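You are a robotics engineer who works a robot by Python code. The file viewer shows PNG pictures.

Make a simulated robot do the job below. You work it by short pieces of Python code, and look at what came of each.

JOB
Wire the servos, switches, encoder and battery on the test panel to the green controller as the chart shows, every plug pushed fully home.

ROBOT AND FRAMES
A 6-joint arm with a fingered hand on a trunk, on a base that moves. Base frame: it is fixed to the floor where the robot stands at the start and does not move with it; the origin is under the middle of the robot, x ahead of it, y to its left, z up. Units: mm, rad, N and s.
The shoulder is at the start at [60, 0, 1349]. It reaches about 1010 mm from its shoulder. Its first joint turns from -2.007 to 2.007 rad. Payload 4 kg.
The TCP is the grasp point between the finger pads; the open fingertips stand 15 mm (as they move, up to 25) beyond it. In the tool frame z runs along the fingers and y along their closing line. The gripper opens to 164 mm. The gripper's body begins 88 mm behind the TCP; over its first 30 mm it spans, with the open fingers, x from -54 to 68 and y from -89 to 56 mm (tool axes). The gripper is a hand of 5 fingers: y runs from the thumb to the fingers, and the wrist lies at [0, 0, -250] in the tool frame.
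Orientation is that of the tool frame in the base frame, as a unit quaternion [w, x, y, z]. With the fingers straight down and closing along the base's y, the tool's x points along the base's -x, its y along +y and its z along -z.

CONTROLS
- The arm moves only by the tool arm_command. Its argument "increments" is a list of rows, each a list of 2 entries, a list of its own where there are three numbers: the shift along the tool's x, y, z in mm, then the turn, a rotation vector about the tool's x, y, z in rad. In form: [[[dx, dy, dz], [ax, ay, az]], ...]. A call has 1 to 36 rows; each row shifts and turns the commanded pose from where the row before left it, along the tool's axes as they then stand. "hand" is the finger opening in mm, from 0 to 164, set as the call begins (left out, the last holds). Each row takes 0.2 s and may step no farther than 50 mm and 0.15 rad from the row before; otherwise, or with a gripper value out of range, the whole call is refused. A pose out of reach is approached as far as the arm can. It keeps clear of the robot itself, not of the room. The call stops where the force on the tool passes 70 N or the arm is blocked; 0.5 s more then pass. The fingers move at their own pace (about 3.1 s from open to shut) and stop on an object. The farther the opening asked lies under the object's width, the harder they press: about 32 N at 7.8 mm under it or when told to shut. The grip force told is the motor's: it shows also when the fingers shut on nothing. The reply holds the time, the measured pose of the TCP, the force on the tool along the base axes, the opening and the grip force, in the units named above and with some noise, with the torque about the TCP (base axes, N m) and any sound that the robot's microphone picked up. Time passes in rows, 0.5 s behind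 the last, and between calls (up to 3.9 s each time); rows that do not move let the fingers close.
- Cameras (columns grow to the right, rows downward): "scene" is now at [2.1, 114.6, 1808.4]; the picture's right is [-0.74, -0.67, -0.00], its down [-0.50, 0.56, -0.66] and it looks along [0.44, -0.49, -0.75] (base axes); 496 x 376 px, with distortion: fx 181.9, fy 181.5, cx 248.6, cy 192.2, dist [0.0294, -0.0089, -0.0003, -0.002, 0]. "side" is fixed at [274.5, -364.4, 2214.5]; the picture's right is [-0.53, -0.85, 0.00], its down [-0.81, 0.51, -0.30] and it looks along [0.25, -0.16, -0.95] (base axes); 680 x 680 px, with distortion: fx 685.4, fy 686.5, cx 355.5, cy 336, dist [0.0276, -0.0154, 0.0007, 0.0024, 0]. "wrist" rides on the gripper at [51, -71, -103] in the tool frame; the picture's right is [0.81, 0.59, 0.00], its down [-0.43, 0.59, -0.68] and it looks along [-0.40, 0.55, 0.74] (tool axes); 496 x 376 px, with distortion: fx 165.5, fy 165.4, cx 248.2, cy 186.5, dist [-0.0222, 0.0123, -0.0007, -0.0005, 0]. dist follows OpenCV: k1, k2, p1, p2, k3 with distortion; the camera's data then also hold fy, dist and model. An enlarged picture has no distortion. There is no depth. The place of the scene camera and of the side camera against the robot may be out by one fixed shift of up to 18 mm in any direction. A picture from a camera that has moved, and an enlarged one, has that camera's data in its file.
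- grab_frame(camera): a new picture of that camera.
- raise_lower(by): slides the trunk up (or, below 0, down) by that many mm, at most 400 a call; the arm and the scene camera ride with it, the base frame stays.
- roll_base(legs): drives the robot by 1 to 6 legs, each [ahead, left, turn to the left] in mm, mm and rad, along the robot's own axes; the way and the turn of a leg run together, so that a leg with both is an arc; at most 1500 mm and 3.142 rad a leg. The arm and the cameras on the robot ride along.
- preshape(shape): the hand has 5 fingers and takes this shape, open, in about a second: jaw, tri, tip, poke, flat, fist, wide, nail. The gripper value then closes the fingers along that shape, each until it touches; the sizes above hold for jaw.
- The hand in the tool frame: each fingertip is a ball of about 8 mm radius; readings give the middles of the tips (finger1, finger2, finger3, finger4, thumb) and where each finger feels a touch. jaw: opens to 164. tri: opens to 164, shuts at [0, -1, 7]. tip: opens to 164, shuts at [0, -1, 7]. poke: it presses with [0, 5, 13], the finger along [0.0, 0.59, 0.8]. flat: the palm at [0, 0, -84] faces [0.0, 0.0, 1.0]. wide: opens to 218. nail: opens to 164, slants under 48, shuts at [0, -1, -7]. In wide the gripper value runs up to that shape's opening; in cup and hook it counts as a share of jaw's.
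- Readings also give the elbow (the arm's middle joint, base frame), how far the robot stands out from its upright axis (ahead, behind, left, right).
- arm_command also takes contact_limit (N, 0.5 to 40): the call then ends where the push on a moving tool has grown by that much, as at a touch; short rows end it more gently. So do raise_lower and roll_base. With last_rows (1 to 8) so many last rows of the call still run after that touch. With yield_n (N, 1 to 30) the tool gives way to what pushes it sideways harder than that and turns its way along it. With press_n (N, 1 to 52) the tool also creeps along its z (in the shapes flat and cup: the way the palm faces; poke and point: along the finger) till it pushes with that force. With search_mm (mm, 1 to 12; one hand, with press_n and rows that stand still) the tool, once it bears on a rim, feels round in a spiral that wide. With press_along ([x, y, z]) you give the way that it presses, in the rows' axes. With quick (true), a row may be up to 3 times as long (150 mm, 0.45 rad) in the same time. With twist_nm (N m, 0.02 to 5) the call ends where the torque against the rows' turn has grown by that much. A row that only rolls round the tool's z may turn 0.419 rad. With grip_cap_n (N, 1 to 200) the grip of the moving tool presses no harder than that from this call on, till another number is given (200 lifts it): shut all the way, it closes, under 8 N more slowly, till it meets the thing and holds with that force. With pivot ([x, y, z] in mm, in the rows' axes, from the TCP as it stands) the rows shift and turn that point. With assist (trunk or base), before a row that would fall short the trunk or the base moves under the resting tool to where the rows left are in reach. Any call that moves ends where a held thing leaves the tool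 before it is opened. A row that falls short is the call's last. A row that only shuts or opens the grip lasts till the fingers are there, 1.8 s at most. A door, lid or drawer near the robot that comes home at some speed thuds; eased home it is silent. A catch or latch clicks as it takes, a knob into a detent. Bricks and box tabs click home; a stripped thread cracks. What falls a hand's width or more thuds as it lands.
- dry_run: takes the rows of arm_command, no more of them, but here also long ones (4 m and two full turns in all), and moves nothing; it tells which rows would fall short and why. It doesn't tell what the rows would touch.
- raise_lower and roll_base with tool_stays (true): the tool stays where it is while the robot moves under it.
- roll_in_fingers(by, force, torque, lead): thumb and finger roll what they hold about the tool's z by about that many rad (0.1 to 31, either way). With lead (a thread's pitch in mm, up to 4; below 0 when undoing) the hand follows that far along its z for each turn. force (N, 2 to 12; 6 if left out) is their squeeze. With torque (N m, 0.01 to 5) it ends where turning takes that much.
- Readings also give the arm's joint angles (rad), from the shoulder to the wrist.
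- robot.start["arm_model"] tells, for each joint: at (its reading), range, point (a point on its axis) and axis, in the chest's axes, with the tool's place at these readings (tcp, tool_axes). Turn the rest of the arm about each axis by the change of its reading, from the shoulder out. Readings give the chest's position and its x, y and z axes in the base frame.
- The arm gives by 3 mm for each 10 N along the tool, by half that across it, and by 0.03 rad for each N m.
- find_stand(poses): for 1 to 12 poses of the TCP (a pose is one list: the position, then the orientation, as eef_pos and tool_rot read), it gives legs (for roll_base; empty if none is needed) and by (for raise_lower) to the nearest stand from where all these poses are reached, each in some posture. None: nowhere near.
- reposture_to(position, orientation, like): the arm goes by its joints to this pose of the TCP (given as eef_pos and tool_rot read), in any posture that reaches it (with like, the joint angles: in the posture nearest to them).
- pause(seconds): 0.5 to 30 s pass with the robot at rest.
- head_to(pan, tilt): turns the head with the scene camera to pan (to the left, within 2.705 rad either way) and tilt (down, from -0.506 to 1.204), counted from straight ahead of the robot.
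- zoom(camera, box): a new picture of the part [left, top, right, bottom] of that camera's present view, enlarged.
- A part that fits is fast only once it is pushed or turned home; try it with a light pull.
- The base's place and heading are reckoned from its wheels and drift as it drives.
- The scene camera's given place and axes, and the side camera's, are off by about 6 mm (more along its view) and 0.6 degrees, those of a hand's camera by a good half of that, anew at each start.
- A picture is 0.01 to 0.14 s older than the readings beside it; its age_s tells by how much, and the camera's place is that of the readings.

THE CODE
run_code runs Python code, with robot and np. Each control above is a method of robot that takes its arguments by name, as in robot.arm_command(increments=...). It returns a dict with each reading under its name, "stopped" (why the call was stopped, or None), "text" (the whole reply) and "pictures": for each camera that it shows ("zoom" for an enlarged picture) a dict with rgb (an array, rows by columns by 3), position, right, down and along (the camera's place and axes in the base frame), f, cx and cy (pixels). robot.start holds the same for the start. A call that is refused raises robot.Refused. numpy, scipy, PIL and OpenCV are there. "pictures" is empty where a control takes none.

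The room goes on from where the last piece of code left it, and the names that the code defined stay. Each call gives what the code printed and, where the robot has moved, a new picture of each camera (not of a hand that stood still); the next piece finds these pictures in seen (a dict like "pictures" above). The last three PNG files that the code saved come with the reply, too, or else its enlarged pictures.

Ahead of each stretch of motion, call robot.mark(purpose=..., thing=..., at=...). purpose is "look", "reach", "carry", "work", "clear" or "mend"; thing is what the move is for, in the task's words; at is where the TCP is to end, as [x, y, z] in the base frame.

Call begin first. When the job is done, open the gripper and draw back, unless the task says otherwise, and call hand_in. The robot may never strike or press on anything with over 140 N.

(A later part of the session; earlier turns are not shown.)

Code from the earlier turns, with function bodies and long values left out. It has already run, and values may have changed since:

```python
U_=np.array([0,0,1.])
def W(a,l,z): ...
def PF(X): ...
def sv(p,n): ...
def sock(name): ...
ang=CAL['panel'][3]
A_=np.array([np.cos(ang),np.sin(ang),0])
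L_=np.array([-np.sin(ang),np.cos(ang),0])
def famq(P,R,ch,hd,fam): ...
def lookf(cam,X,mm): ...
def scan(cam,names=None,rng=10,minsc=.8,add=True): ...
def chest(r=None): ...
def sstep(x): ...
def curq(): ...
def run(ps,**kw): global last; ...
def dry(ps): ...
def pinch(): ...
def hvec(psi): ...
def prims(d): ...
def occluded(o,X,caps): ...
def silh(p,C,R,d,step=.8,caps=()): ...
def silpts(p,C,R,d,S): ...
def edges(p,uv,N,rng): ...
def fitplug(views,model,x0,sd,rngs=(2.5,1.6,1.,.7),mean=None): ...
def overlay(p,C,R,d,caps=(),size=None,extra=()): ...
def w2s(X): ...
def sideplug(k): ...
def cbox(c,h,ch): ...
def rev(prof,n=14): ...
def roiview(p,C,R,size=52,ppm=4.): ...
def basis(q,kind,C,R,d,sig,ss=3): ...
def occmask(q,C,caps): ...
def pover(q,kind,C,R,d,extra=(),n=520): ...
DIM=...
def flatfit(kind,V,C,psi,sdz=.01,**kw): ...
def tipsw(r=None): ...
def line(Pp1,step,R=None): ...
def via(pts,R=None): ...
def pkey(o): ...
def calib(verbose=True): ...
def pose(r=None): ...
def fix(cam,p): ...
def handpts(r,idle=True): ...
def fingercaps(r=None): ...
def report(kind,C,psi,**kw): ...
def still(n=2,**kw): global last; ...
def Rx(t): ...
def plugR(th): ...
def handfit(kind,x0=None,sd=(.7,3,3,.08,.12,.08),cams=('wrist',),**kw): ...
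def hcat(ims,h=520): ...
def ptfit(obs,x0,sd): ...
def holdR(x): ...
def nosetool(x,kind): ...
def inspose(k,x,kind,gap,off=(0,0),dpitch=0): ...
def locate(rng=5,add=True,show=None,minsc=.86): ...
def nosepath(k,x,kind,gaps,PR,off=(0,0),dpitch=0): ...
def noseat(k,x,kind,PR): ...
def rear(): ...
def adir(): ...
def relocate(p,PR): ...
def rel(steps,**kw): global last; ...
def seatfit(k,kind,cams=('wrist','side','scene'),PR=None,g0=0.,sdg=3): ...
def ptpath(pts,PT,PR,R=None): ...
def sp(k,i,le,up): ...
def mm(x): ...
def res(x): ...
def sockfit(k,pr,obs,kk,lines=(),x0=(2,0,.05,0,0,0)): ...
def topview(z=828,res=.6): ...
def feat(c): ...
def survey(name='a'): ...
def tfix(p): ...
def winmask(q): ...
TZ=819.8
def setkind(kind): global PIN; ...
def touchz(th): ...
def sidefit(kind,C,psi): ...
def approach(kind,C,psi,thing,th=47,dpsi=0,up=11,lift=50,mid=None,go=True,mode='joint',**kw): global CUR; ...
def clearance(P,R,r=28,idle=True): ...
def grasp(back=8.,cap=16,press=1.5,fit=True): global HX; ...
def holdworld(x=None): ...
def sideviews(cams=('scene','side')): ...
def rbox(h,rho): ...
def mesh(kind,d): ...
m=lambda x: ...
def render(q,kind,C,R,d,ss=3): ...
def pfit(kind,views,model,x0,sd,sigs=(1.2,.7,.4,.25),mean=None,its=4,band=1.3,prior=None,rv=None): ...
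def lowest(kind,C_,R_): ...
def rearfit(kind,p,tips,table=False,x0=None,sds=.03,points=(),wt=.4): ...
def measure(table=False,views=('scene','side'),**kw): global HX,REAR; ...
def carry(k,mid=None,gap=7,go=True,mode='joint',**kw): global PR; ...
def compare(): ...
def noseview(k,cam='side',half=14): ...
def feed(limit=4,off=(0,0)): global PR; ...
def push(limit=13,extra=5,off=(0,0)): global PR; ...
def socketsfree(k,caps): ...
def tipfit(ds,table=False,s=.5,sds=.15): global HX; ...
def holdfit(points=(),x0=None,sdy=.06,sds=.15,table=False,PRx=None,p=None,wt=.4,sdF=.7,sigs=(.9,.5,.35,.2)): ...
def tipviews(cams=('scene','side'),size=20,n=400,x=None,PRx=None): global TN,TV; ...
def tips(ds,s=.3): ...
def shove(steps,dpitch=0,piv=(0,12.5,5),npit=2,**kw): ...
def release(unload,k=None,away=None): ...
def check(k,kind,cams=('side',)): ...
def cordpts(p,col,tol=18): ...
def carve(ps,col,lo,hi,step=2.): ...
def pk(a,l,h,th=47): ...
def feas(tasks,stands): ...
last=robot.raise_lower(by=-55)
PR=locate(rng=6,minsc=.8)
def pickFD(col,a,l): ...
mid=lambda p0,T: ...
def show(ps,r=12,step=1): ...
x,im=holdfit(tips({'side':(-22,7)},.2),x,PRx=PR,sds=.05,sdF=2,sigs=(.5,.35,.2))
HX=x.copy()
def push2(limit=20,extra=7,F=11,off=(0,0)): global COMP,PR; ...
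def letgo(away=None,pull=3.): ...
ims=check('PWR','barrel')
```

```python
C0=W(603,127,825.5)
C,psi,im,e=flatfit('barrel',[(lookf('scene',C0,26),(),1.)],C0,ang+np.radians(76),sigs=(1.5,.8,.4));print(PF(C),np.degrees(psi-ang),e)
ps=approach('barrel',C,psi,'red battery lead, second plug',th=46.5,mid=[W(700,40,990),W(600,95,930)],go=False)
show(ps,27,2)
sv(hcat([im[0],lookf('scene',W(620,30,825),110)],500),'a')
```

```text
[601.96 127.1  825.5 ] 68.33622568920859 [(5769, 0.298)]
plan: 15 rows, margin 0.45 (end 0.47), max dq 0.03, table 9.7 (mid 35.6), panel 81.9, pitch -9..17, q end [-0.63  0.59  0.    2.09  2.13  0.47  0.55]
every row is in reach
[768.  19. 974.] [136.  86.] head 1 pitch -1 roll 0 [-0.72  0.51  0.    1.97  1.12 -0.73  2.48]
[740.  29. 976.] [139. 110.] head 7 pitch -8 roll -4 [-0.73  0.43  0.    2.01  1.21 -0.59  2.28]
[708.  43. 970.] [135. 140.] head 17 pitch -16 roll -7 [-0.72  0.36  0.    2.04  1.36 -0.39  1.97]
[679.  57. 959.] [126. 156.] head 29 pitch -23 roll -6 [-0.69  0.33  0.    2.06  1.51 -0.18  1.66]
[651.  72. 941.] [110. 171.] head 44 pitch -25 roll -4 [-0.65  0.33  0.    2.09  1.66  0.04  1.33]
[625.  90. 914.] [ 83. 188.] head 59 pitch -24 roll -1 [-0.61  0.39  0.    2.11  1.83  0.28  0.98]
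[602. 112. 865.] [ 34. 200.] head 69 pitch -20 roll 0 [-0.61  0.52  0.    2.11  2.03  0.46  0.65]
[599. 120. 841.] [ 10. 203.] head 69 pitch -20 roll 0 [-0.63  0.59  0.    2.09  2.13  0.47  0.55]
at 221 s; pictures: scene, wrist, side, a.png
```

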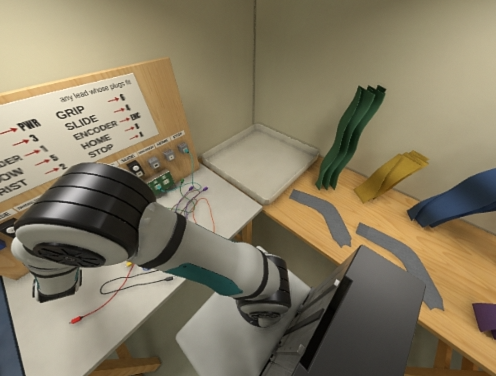

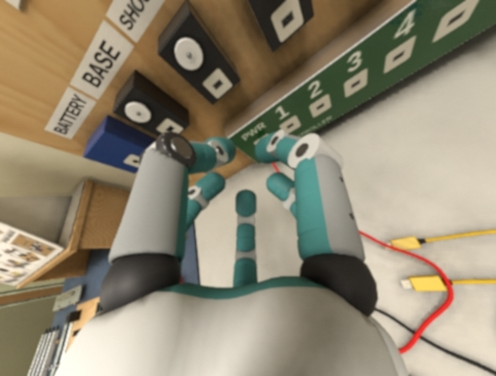

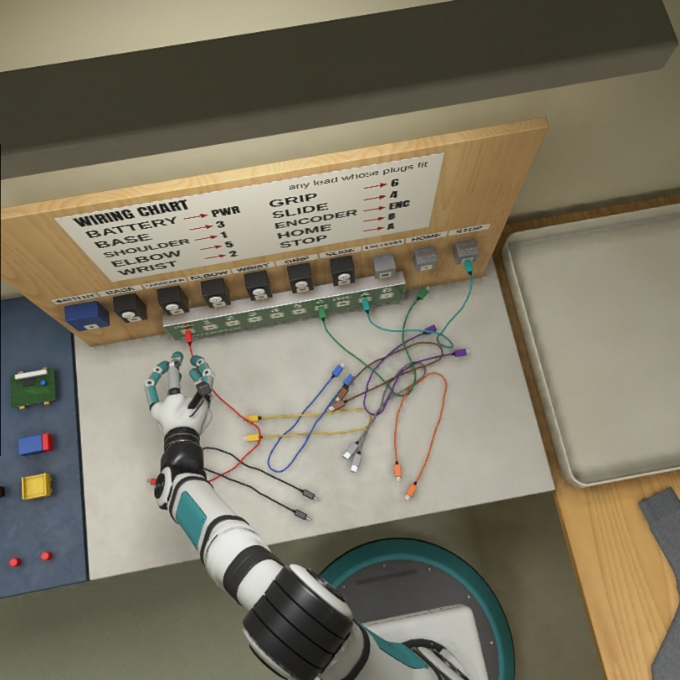

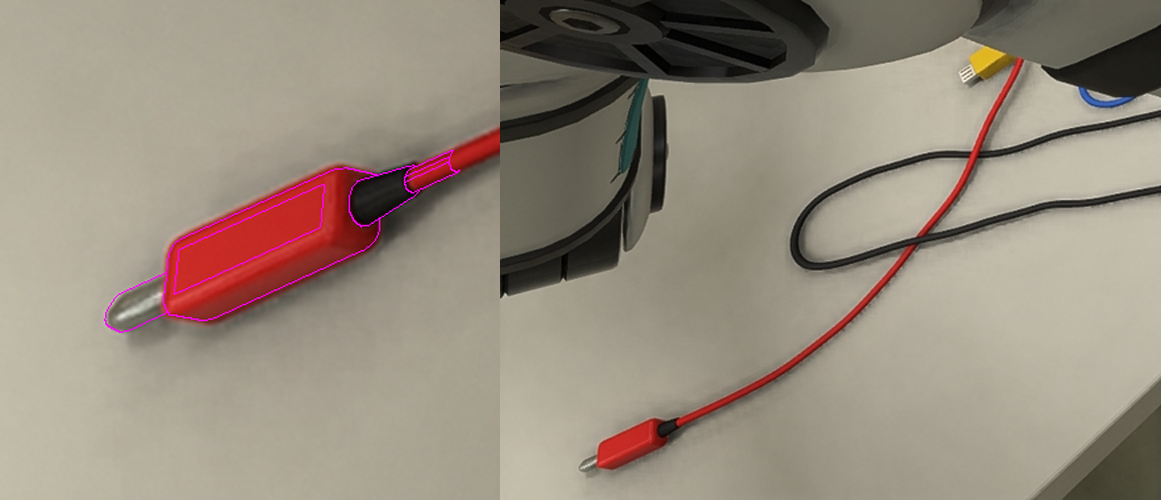

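```python
ps=approach('barrel',C,psi,'red battery lead, second plug',th=46.5,mid=[W(700,40,990),W(600,95,930)],go=True)
```

```text
plan: 15 rows, margin 0.45 (end 0.47), max dq 0.03, table 9.7 (mid 35.6), panel 81.9, pitch -9..17, q end [-0.63  0.59  0.    2.09  2.13  0.47  0.55]
every row is in reach
t 224.9 stop None tcp [602.16 126.2  857.59] F [ 1.   -0.37  0.1 ] open 35.0 ff 0.0 q [-0.632, 0.588, 0.0, 2.087, 2.142, 0.466, 0.543]
    torque: [0.03, -0.01, -0.01]
    fingertips: [[24.0, -8.0, 5.9], [14.4, 22.0, 5.6], [-14.8, 19.5, 5.6], [-23.3, -7.8, 6.7], [-0.2, -25.4, 6.1]]
plug [601.91 127.28 825.5 ] 70.5 [(5096, 0.241)]
f2 [-12.67 -14.61  12.36] f3 [-9.69 14.5  14.03] pinch [-8.68 -0.36 13.8 ]
at 225 s; pictures: scene, wrist, side, a.png
```

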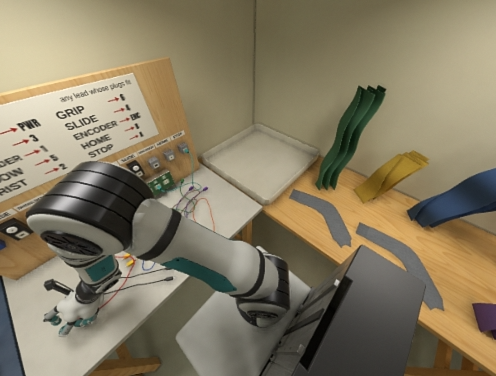

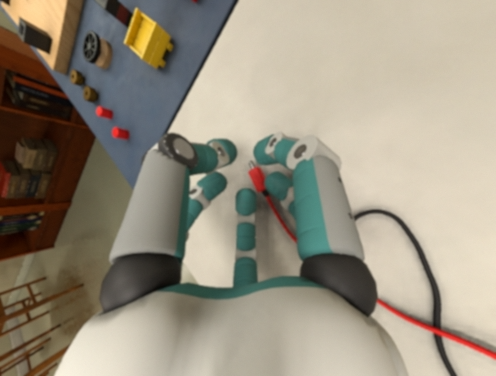

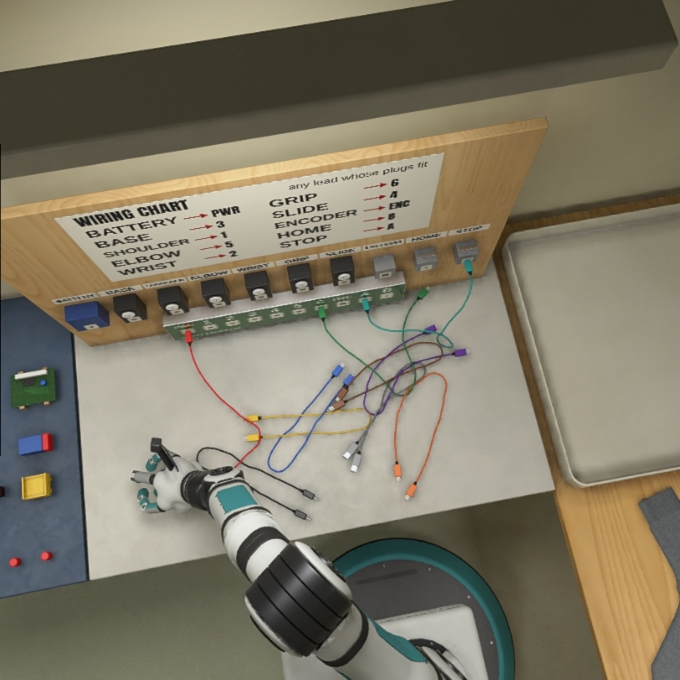

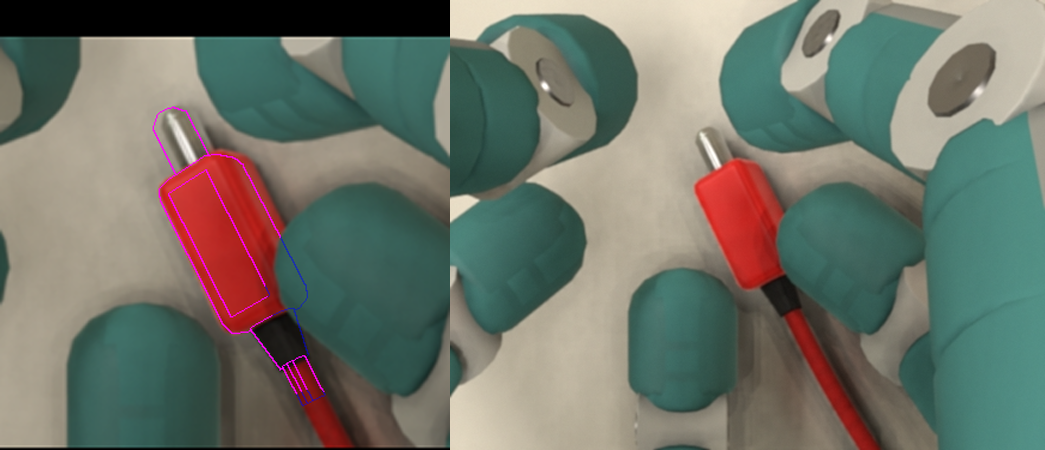

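```python
CUR['psi']=(CUR['psi']+psi)/2
grasp(back=8,cap=18,press=1.8,fit=False);print(pinch()[2]-TZ)
measure(True,views=None)
mid=lambda p0,T:[p0+150*U_+10*L_,T-130*A_+20*U_]
ps=carry('BATTERY',mid=mid,gap=8,go=False,s0=.12,s1=.9);show(ps,12,2)
```

```text
t 225.9 stop None tcp [601.73 126.98 847.48] F [-0.45  0.04  3.1 ] open 35.0 ff 0.1 q [-0.627, 0.62, 0.0, 2.075, 2.147, 0.485, 0.527]
    torque: [-0.03, 0.04, 0.0]
    fingertips: [[24.0, -8.0, 5.9], [15.6, 19.6, 6.8], [-14.8, 19.5, 5.6], [-23.3, -7.8, 6.7], [-0.2, -25.4, 6.1]]
    touch: [-, [15.2, 27.1, 11.5], [-14.3, 26.8, 11.3], -, -]
t 228.0 stop None tcp [601.7  126.51 846.39] F [-0.32 -0.01 -0.3 ] open 6.1 ff 18.0 q [-0.627, 0.62, 0.0, 2.075, 2.149, 0.487, 0.525]
    mean force: [-0.13, -0.2, 0.16]
    torque: [0.02, 0.0, 0.01]
    fingertips: [[5.4, 2.6, 6.3], [11.7, 12.6, 4.5], [-10.3, 11.3, 3.9], [-6.4, 2.1, 6.1], [0.2, -5.3, 5.6]]
    touch: [-, [8.2, 10.0, 3.5], [-8.0, 10.8, 4.6], -, -]
8.286356626249471
hold [ 0.32 13.3  13.03] roll,slant,yaw [-0.87 63.09 -0.21] nose [ 0.4   3.57 32.2 ] priors [-1.12 -0.04 -0.58] [(1935, 0.353)]
plan: 16 rows, margin 0.47 (end 0.71), max dq 0.03, table 1.6 (mid 43.6), panel 14.5, pitch -5..13, q end [-0.81  0.81  0.    1.31  1.67 -0.7   1.9 ]
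every row is in reach
[599. 120. 835.] [  9. 206.] head 68 pitch -17 roll -1 [-0.63  0.6   0.    2.09  2.14  0.48  0.53]
[605. 125. 884.] [ 58. 207.] head 68 pitch -17 roll -1 [-0.63  0.49  0.    2.08  1.96  0.42  0.75]
[633. 137. 945.] [118. 202.] head 56 pitch -18 roll -4 [-0.71  0.39  0.    2.03  1.89  0.17  1.02]
[666. 147. 978.] [151. 179.] head 41 pitch -17 roll -6 [-0.77  0.39  0.    1.93  1.81 -0.08  1.29]
[702. 155. 997.] [169. 148.] head 27 pitch -14 roll -6 [-0.82  0.45  0.    1.81  1.75 -0.31  1.53]
[ 742.  162. 1009.] [179. 112.] head 14 pitch -8 roll -5 [-0.85  0.55  0.    1.67  1.7  -0.51  1.74]
[ 791.  168. 1013.] [183.  68.] head 3 pitch -2 roll -1 [-0.86  0.69  0.    1.49  1.65 -0.69  1.93]
[ 837.  170. 1010.] [178.  22.] head 0 pitch 0 roll 0 [-0.82  0.79  0.    1.33  1.66 -0.71  1.91]
at 231 s; pictures: scene, wrist, side, a.png
```

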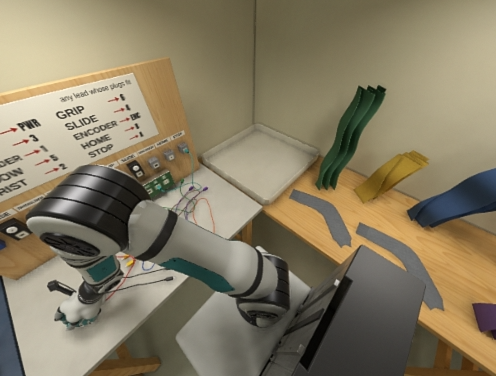

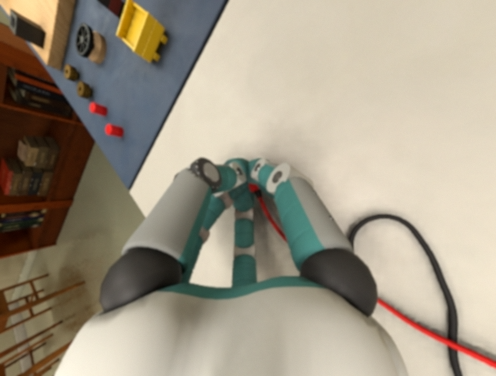

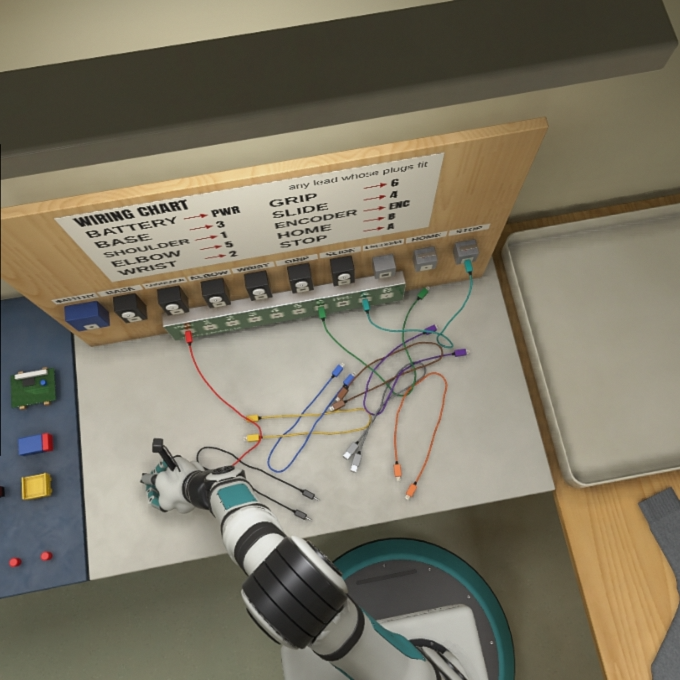

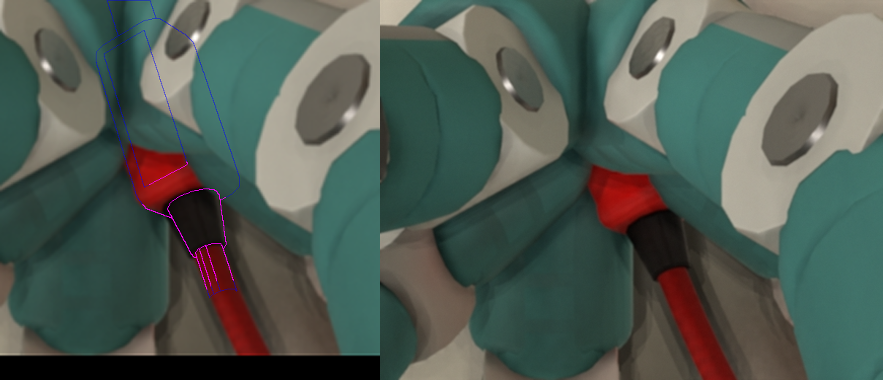

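```python
ps=carry('BATTERY',mid=mid,gap=8,go=True,s0=.12,s1=.9)
x,im=holdfit((),HX,PRx=PR,sds=.15,sdF=2)
def bright(a,g=1.8): return np.clip((a.astype(float)-10)*g,0,255).astype(np.uint8)
sv(hcat([im]+[bright(i) for i in tipviews(('side',),size=10,n=500,x=x,PRx=PR)],500),'b')
```

```text
plan: 16 rows, margin 0.47 (end 0.71), max dq 0.03, table 1.6 (mid 43.6), panel 14.5, pitch -5..13, q end [-0.81  0.81  0.    1.31  1.67 -0.7   1.9 ]
every row is in reach
t 237.2 stop None tcp [ 846.22  169.99 1028.05] F [-0.04 -0.45 -0.8 ] open 6.2 ff 18.0 q [-0.81, 0.817, 0.0, 1.29, 1.688, -0.702, 1.874]
    torque: [-0.02, 0.01, -0.03]
    fingertips: [[6.6, 3.0, 5.7], [11.7, 12.6, 4.5], [-10.3, 11.3, 3.9], [-7.2, 1.1, 5.2], [0.2, -5.3, 5.6]]
    touch: [-, [7.9, 10.2, 3.2], [-8.5, 10.3, 5.2], -, -]
located by ['1', 'BASE'] shift [0.31 0.76 0.03] turn mrad [-0.18 -0.11  0.33] sd [0.43 0.28 0.58] chi 0.05
nose in, left, up [-7.74  1.   -0.43] yaw, pitch [-0.03 -0.22]
hold [ 0.45 12.65 12.95] roll,slant,yaw [ 0.47 61.38 -1.46] nose [ 0.99  2.35 31.82] priors [-0.54 -0.09] [(1875, 0.458)] low 185.29
side model tip at [248.38 230.93] per mm up [-7.33 -6.05] left [-19.84   2.94] ahead [ -1.12 -18.56]
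at 243 s; pictures: scene, wrist, side, a.png, b.png
```

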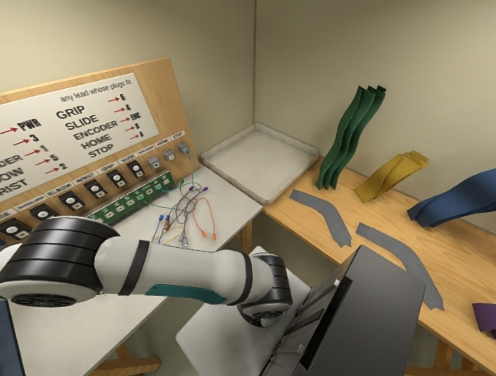

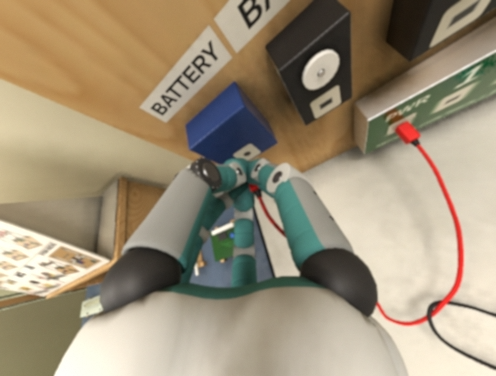

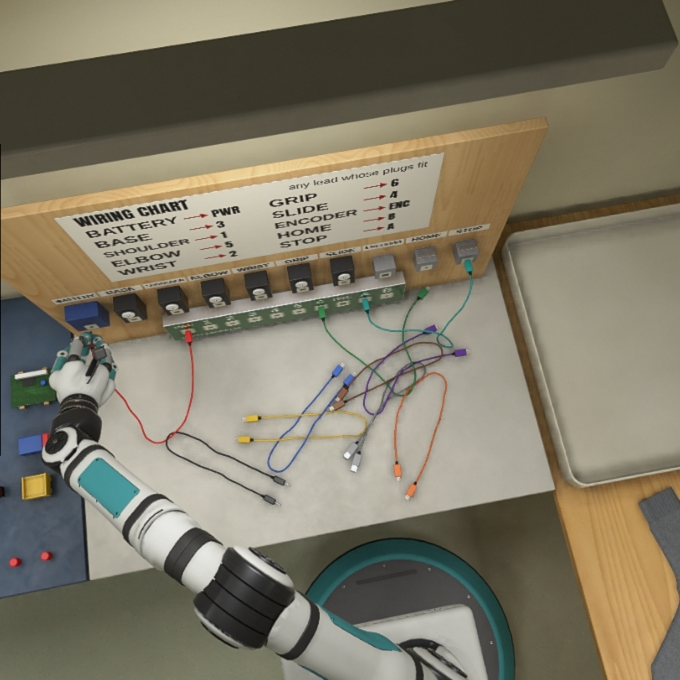

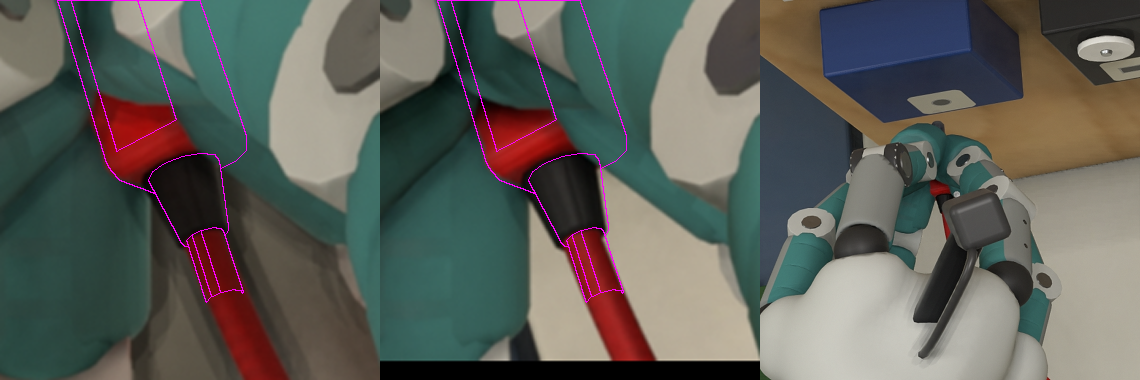

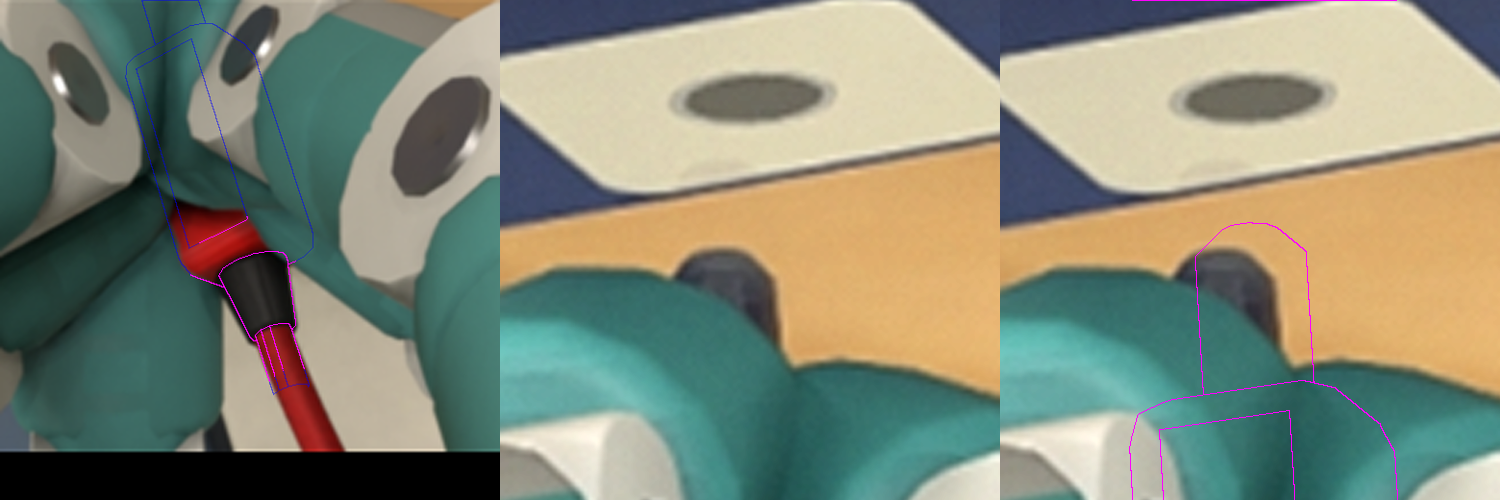

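```python
PT=tips({'side':(-31,25)},.2)
x2,im=holdfit(PT,HX,PRx=PR,sds=.05,sdF=2,sigs=(.5,.35,.2));noseat('BATTERY',x2,'barrel',PR)
o=scan('side',['BATTERY','BASE','SHOULDER'],rng=4,add=False)
PR2=locate(minsc=.7,add=False,show='m')
sv(hcat([im]+[bright(i) for i in tipviews(('side',),size=10,n=500,x=x2,PRx=PR)][1:]+[lookf('wrist',sock('BATTERY'),20)],500),'b')
```

```text
hold [-0.07 12.53 12.  ] roll,slant,yaw [ 1.22 64.22  1.92] nose [-0.79  3.18 31.35] priors [-0.83 -0.28  0.2  -0.29] [(1925, 0.466)] low 185.82
nose in, left, up [-8.33  2.18  0.32] yaw, pitch [ 2.11 -1.32]
side [('BATTERY', -0.1, 0.2), ('BASE', -0.1, 0.1), ('SHOULDER', -0.2, 0.1)]
located by ['1', 'BATTERY', 'BASE'] shift [-0.03  0.84  0.41] turn mrad [ 0.08 -0.47  1.11] sd [0.24 0.12 0.28] chi 0.16
side model tip at [247.55 231.25] per mm up [-7.42 -6.1 ] left [-20.04   3.97] ahead [ -1.94 -18.24]
at 250 s; pictures: m.png, b.png
```

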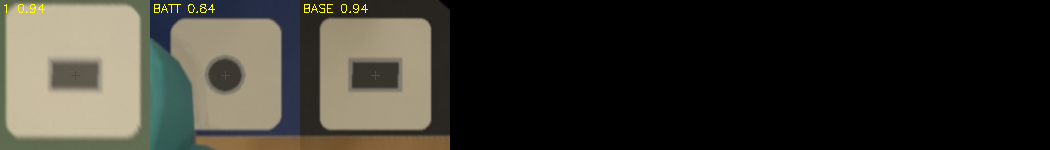

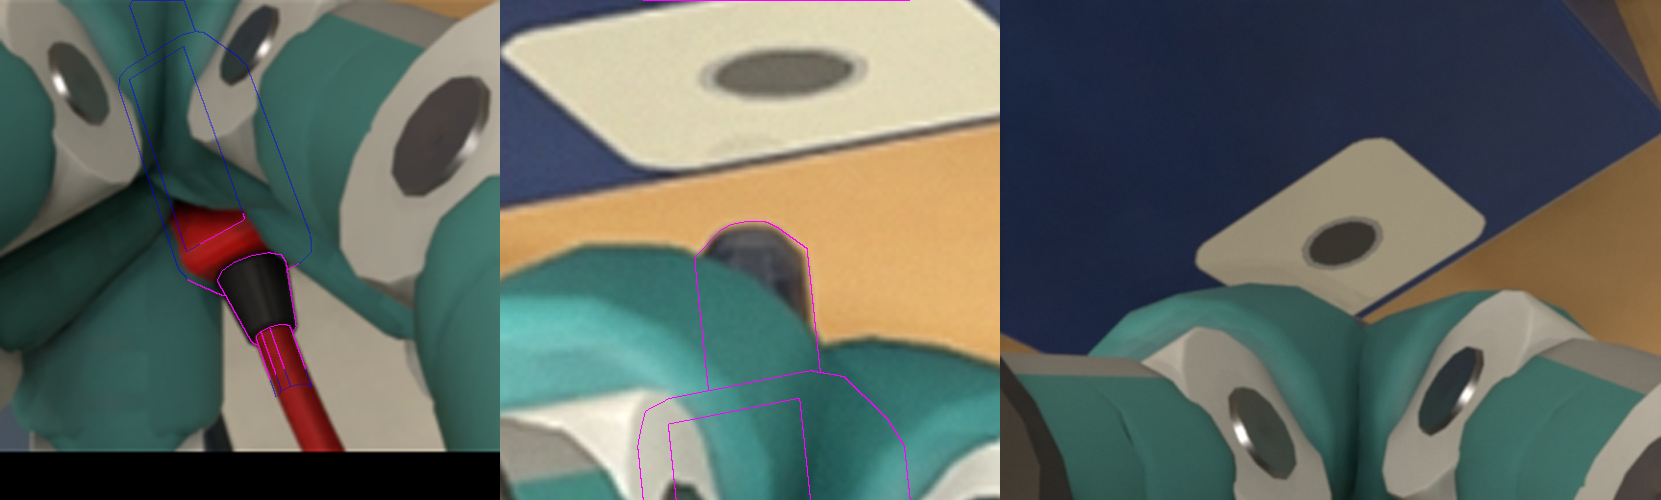

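```python
HX=x2.copy();HX[3]=0;PR=PR2;REAR=rear()
d=feed(limit=4)
if d[0]>2.2: push2(extra=7)
compare()
```

```text
nose in, left, up [-8.66  2.29  0.71] yaw, pitch [ 2.16 -1.31]
t 255.1 stop stopped in row 11: the force on the tool changed by as much as was asked; the commanded pose now lies on the row's line, as far along as the tool got tcp [ 859.01  168.91 1028.21] F [-1.06  0.24 -1.1 ] open 6.1 ff 17.7 q [-0.808, 0.86, 0.0, 1.229, 1.686, -0.744, 1.873]
    torque: [0.02, 0.0, -0.02]
    fingertips: [[5.3, 3.1, 5.8], [11.6, 13.0, 5.8], [-12.6, 13.4, 5.1], [-6.2, 1.0, 6.3], [-0.2, -6.8, 6.4]]
    touch: [-, [7.5, 10.3, 5.7], [-7.0, 10.2, 5.7], -, -]
    stopped in row 11: the force on the tool changed by as much as was asked; the commanded pose now lies on the row's line, as far along as the tool got
located by ['1', 'BASE', 'SHOULDER'] shift [-0.66  0.43 -0.58] turn mrad [-0.02 -0.3  -0.53] sd [0.3  0.23 0.39] chi 0.17
nose in, left, up [ 3.96 -0.37  0.58] yaw, pitch [-0.06  0.18]
nose in, left, up [ 3.96 -0.37  0.58] yaw, pitch [-0.06  0.18]
t 259.6 stop None tcp [ 865.19  170.35 1027.45] F [-11.7   -0.21   2.5 ] open 6.1 ff 17.9 q [-0.799, 0.881, 0.0, 1.189, 1.717, -0.738, 1.827]
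    torque: [0.02, 0.07, -0.04]
    fingertips: [[6.0, 3.3, 5.3], [11.0, 11.9, 4.6], [-12.6, 13.2, 5.2], [-6.7, 2.0, 5.0], [0.1, -6.1, 4.7]]
    heard: snap
located by ['1', 'BASE'] shift [-0.49 -0.7   0.06] turn mrad [ 0.47  0.31 -0.64] sd [0.39 0.29 0.63] chi 0.11
nose in, left, up [10.16 -0.17  0.23] yaw, pitch [-0.04 -0.29]
at 263 s; pictures: scene, wrist, side, a.png
```

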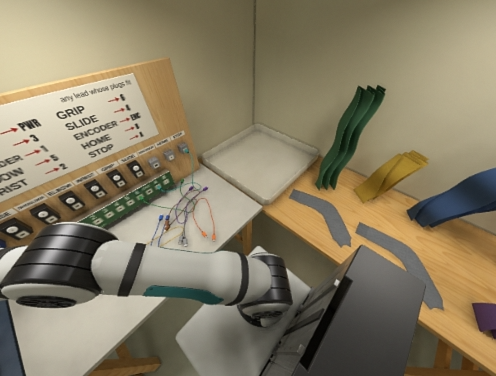

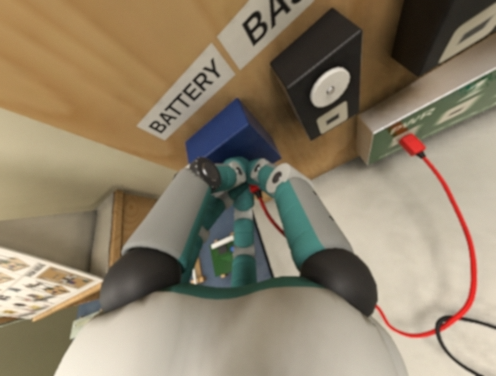

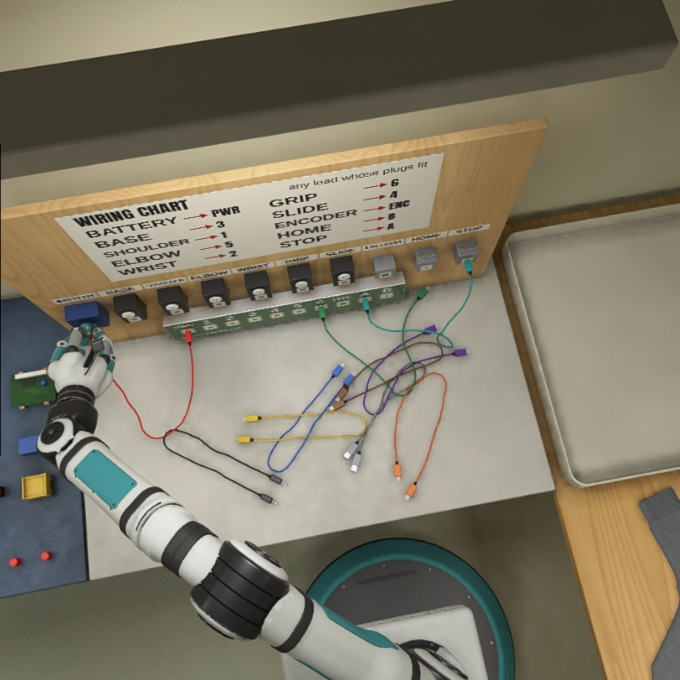

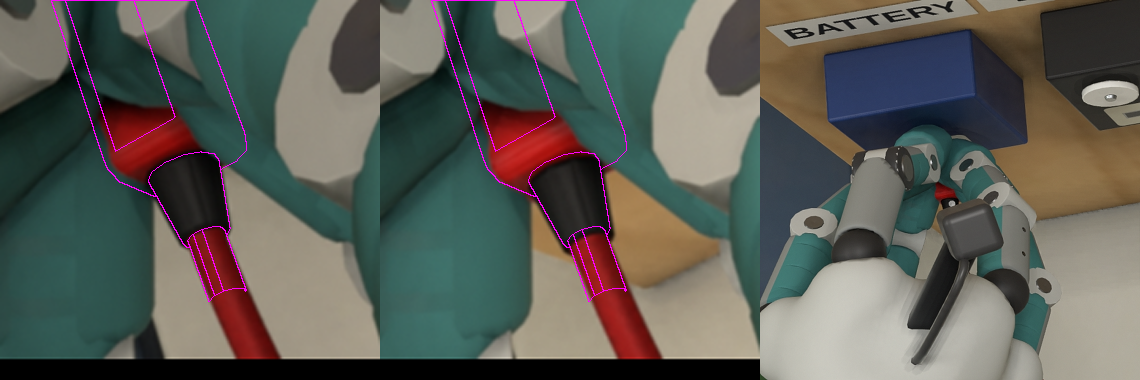

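```python
letgo(pull=2.,away=[(-2,0,0),(-4,0,0),(-8,0,3),(-14,0,10),(-18,-3,14),(-18,-8,14),(-12,-8,9),(-5,-4,4)])
ims=check('BATTERY','barrel');FD=survey('b');sv(hcat(ims+[lookf('side',W(700,-270,825),70)],600),'a')
```

```text
t 265.9 stop None tcp [ 863.57  170.04 1026.67] F [3.37 0.98 2.3 ] open 6.1 ff 18.0 q [-0.803, 0.873, 0.0, 1.204, 1.702, -0.742, 1.845]
    torque: [-0.01, -0.06, 0.0]
    fingertips: [[6.1, 2.0, 4.7], [11.0, 11.9, 4.6], [-12.4, 11.3, 5.4], [-6.7, 2.0, 5.0], [0.1, -6.1, 4.7]]
t 267.6 stop None tcp [ 862.46  169.79 1026.41] F [1.83 0.81 2.1 ] open 7.0 ff 1.9 q [-0.805, 0.871, 0.0, 1.206, 1.705, -0.744, 1.845]
    mean force: [2.92, -0.34, 1.11]
    torque: [0.0, -0.03, 0.01]
    fingertips: [[7.1, 1.3, 6.1], [12.5, 13.9, 3.9], [-13.1, 13.3, 6.3], [-7.5, 0.1, 6.2], [-0.2, -8.7, 7.3]]
    touch: [-, [8.4, 12.5, 5.4], [-7.8, 10.7, 5.8], -, -]
t 268.9 stop None tcp [ 854.7   168.93 1026.67] F [-0.65  1.14  0.1 ] open 6.4 ff 1.0 q [-0.812, 0.855, 0.0, 1.236, 1.695, -0.749, 1.864]
    torque: [0.02, 0.0, 0.01]
    fingertips: [[7.4, 1.1, 6.9], [11.7, 15.9, 6.3], [-11.8, 14.8, 5.8], [-9.1, -0.4, 7.0], [0.0, -9.9, 7.1]]
    touch: [-, -, [-6.8, 12.0, 9.1], -, -]
t 271.7 stop None tcp [ 773.49  145.65 1080.64] F [-0.09 -0.89 -0.1 ] open 38.8 ff 0.0 q [-0.883, 0.588, 0.0, 1.55, 1.674, -0.801, 1.941]
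    torque: [0.02, -0.02, 0.01]
    fingertips: [[25.3, -8.0, 6.5], [16.4, 21.9, 7.3], [-15.7, 21.1, 7.0], [-26.4, -8.2, 7.6], [-0.1, -27.6, 6.0]]
BATTERY gap to plate -0.23 yaw, pitch [1.87 5.29] [0.44 0.03] [(5171, 0.254)]
0 red [894.  31.] 5
1 blk [ 692. -394.] -81
2 blk [533. -82.] -122
3 yel [694. -79.] 85
4 yel [654. -57.] 78
5 teal [ 895. -357.] 0
6 blue [ 761. -270.] -50
7 blue [ 737. -290.] -52
8 brown [ 711. -271.] 125
9 brown [ 689. -259.] 104
10 grey [ 570. -275.] 150
11 grey [448. 198.] -131
12 green [ 895. -259.] 0
13 green [ 897. -484.] -53
14 purp [ 752. -533.] -91
15 org [ 535. -352.] 175
16 org [ 492. -371.] 137
at 272 s; pictures: scene, wrist, side, b.png, a.png
```

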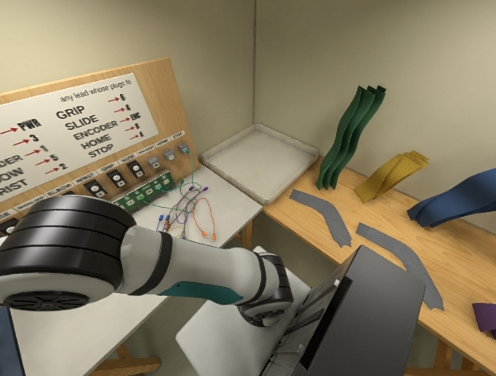

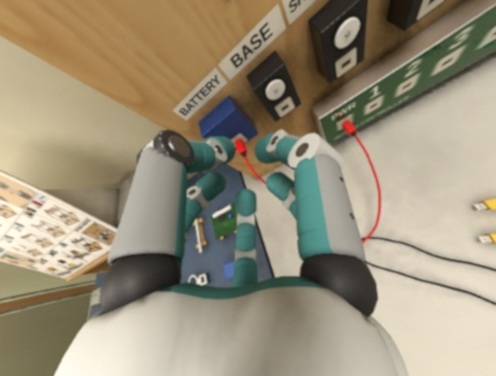

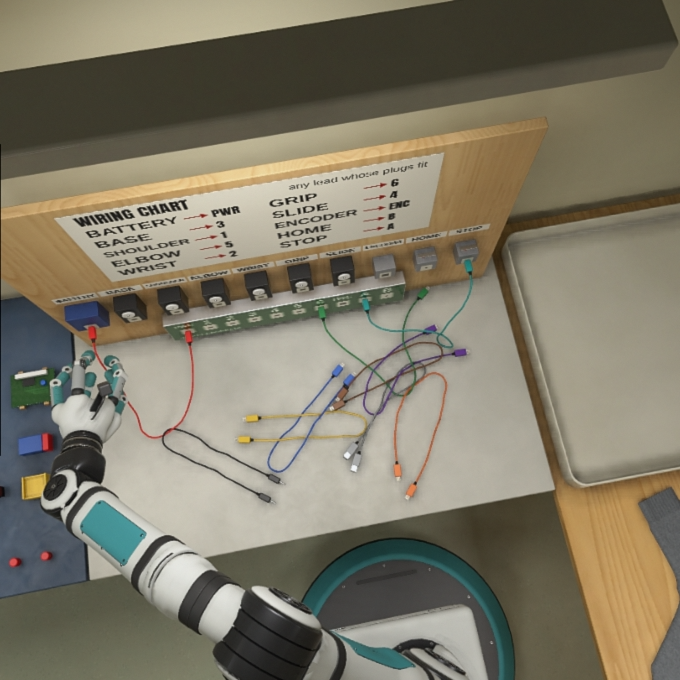

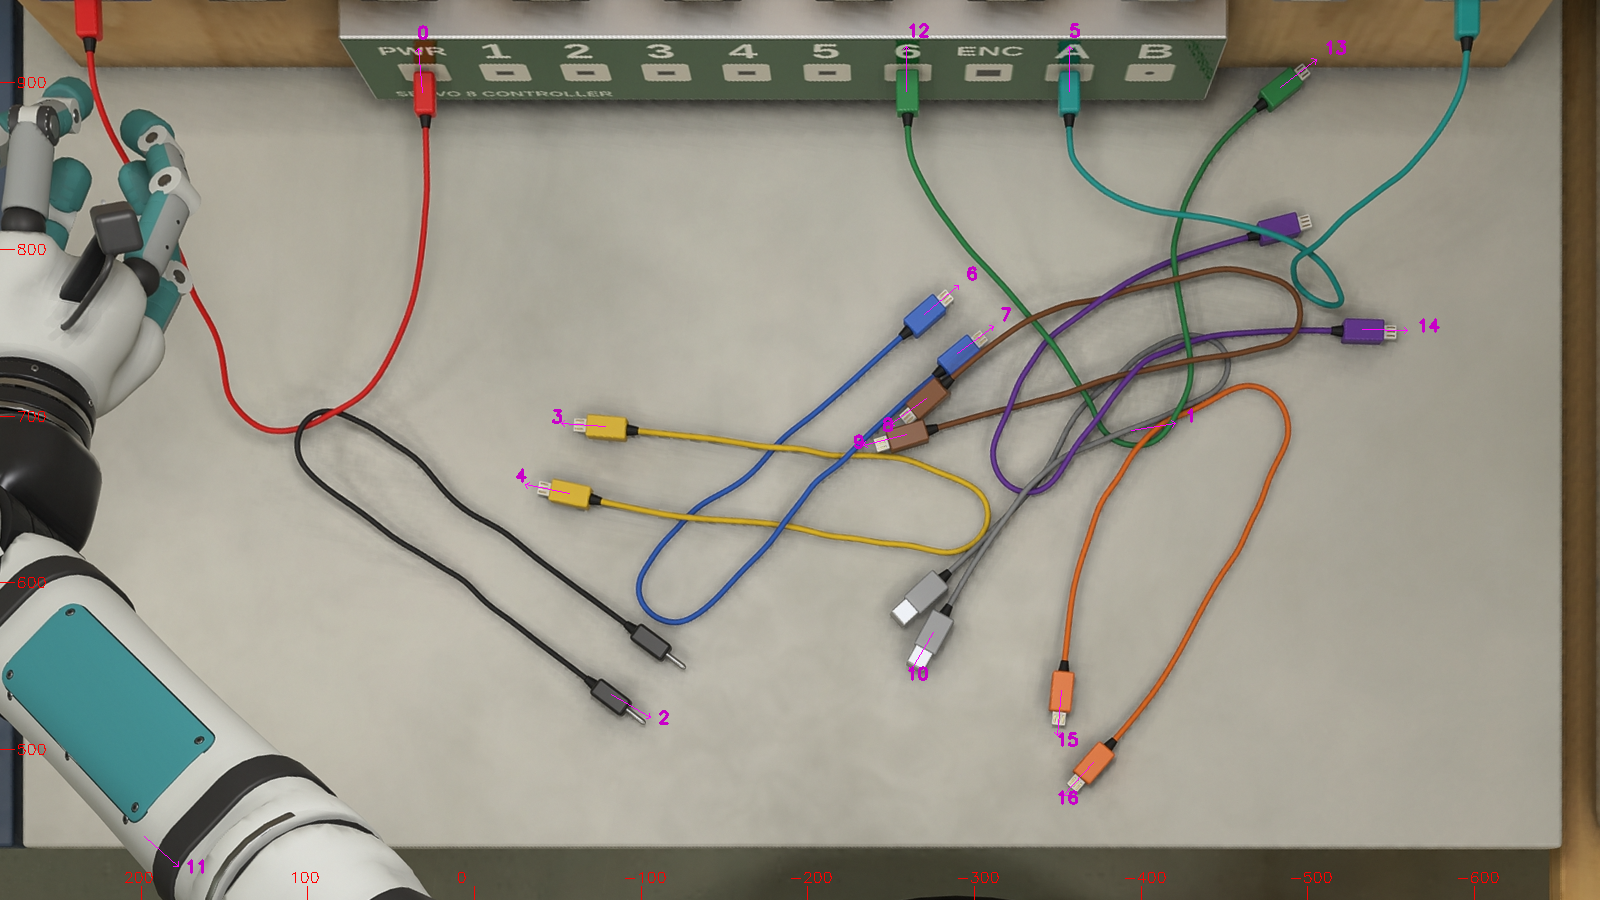

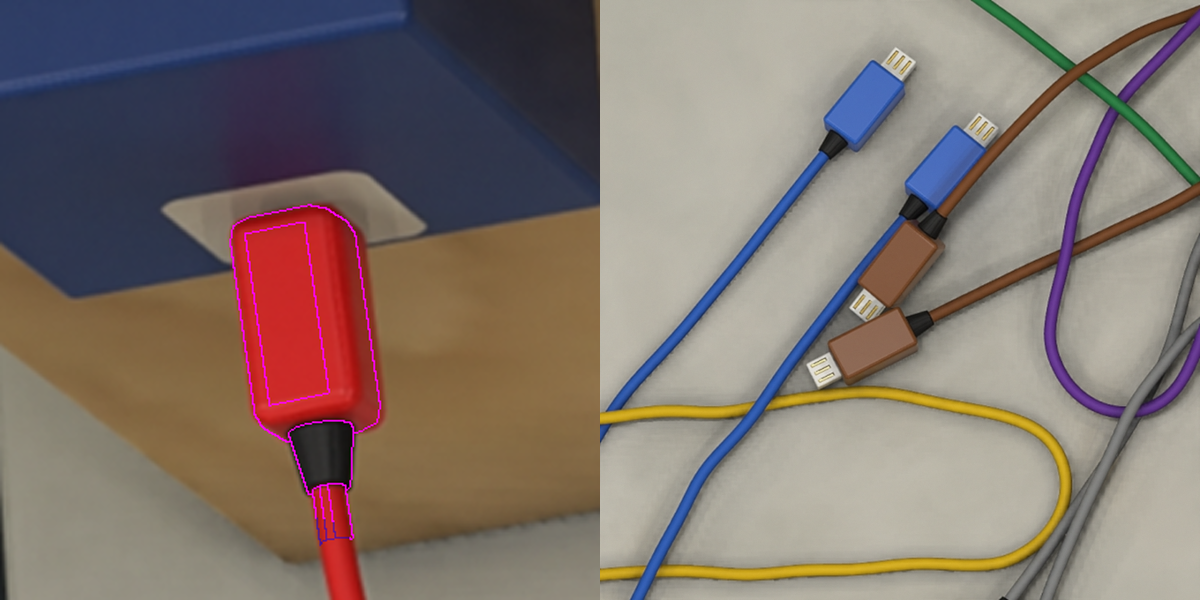

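```python
C,psi,im=pickFD('yel',694,-79)
ps=approach('servo',C,psi,'yellow servo lead',th=46.5,mid=[W(720,40,1050),W(690,-100,950)],go=False)
show(ps,27,2)
HS=np.r_[0,15.3,12.1,0,np.radians(64),0]
print(famq(*inspose('3',HS,'servo',0),*chest(),1),chest()[0][2])
```

```text
side fit [693.56 -79.04 825.49] 84.7 [(6219, 0.201)]
plan: 17 rows, margin 0.48 (end 0.55), max dq 0.03, table 10.7 (mid 43.1), panel 81.5, pitch -8..14, q end [-0.09  0.68  0.    1.89  1.22  0.86  0.77]
every row is in reach
[ 769.  140. 1059.] [223.  84.] head 1 pitch -1 roll -1 [-0.88  0.57  0.    1.58  1.66 -0.78  1.93]
[ 754.  108. 1053.] [216.  99.] head 9 pitch -4 roll -5 [-0.82  0.45  0.    1.75  1.62 -0.63  1.84]
[ 738.   67. 1038.] [202. 113.] head 21 pitch -10 roll -9 [-0.72  0.33  0.    1.92  1.54 -0.39  1.68]
[ 725.   28. 1019.] [183. 119.] head 34 pitch -15 roll -11 [-0.59  0.26  0.    2.03  1.46 -0.12  1.52]
[714.  -8. 994.] [160. 124.] head 48 pitch -20 roll -10 [-0.45  0.25  0.    2.08  1.38  0.16  1.34]
[704. -41. 962.] [130. 127.] head 63 pitch -22 roll -7 [-0.3   0.31  0.    2.07  1.29  0.45  1.16]
[697. -70. 922.] [ 92. 123.] head 78 pitch -21 roll -3 [-0.16  0.45  0.    1.99  1.21  0.73  0.98]
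[693. -87. 867.] [ 37. 117.] head 87 pitch -18 roll 1 [-0.09  0.62  0.    1.9   1.19  0.88  0.83]
[693. -87. 841.] [ 11. 117.] head 87 pitch -18 roll 1 [-0.09  0.68  0.    1.89  1.22  0.86  0.77]
[-0.38  0.68  0.    1.93  0.59 -0.64  2.82] 1103.2
at 272 s; pictures: scene, wrist, side, 1069_zoom.png
```

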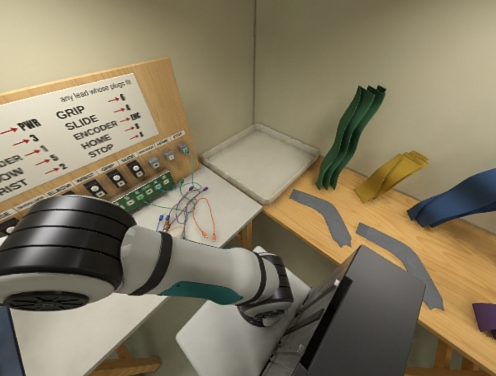

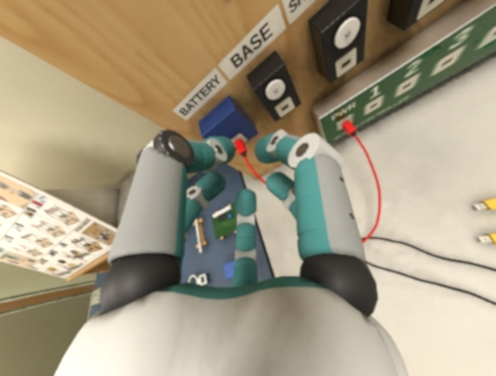

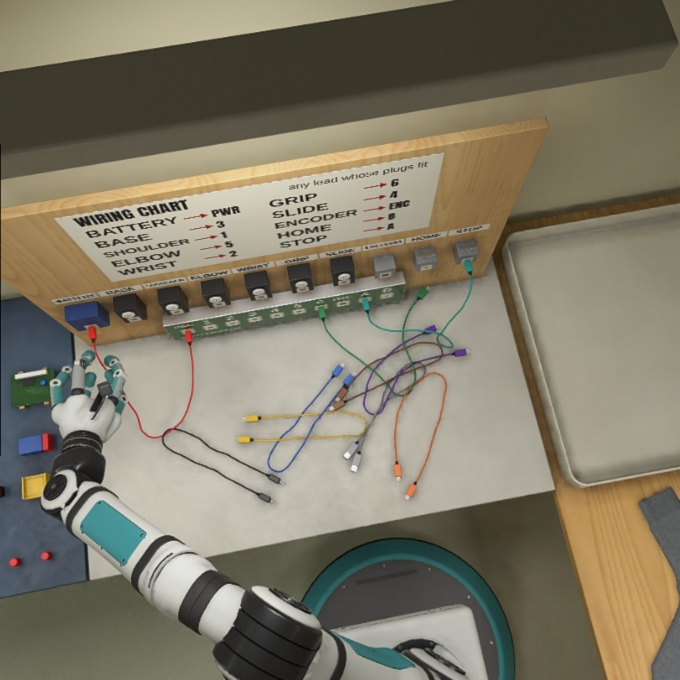

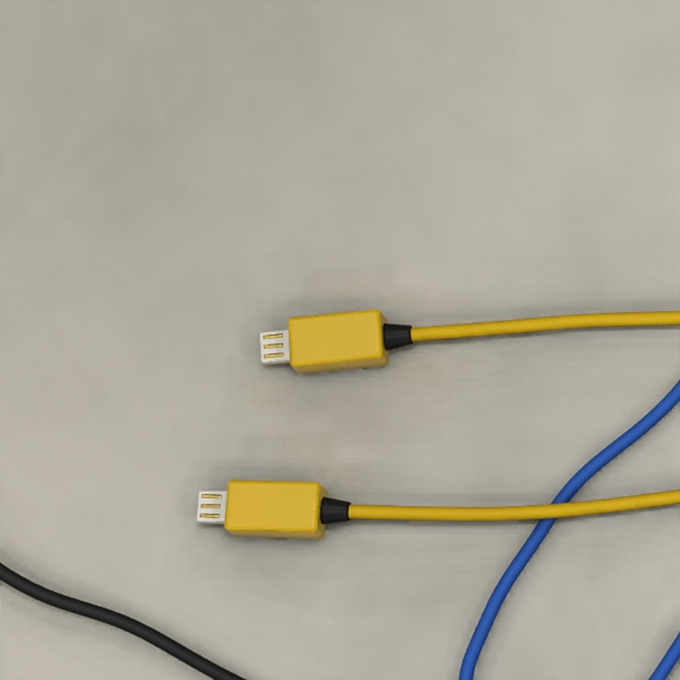

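```python
ps=approach('servo',C,psi,'yellow servo lead',th=46.5,mid=[W(720,40,1050),W(690,-100,950)],go=True)
```

```text
plan: 17 rows, margin 0.48 (end 0.55), max dq 0.03, table 10.7 (mid 43.1), panel 81.5, pitch -8..14, q end [-0.09  0.68  0.    1.89  1.22  0.86  0.77]
every row is in reach
t 275.4 stop None tcp [693.73 -78.55 859.98] F [0.06 0.13 0.2 ] open 38.8 ff 0.1 q [-0.093, 0.679, 0.0, 1.894, 1.227, 0.857, 0.771]
    torque: [-0.02, -0.03, -0.01]
    fingertips: [[25.3, -8.0, 6.5], [16.4, 21.9, 7.3], [-15.7, 21.7, 6.9], [-26.4, -8.2, 7.6], [-0.1, -27.6, 6.0]]
plug [694.58 -79.4  825.49] 84.2 [(5797, 0.187)]
f2 [ -8.91 -15.54  13.58] f3 [-9.31 16.56 14.01] pinch [-7.91  0.87 15.2 ]
at 275 s; pictures: scene, wrist, side, a.png
```

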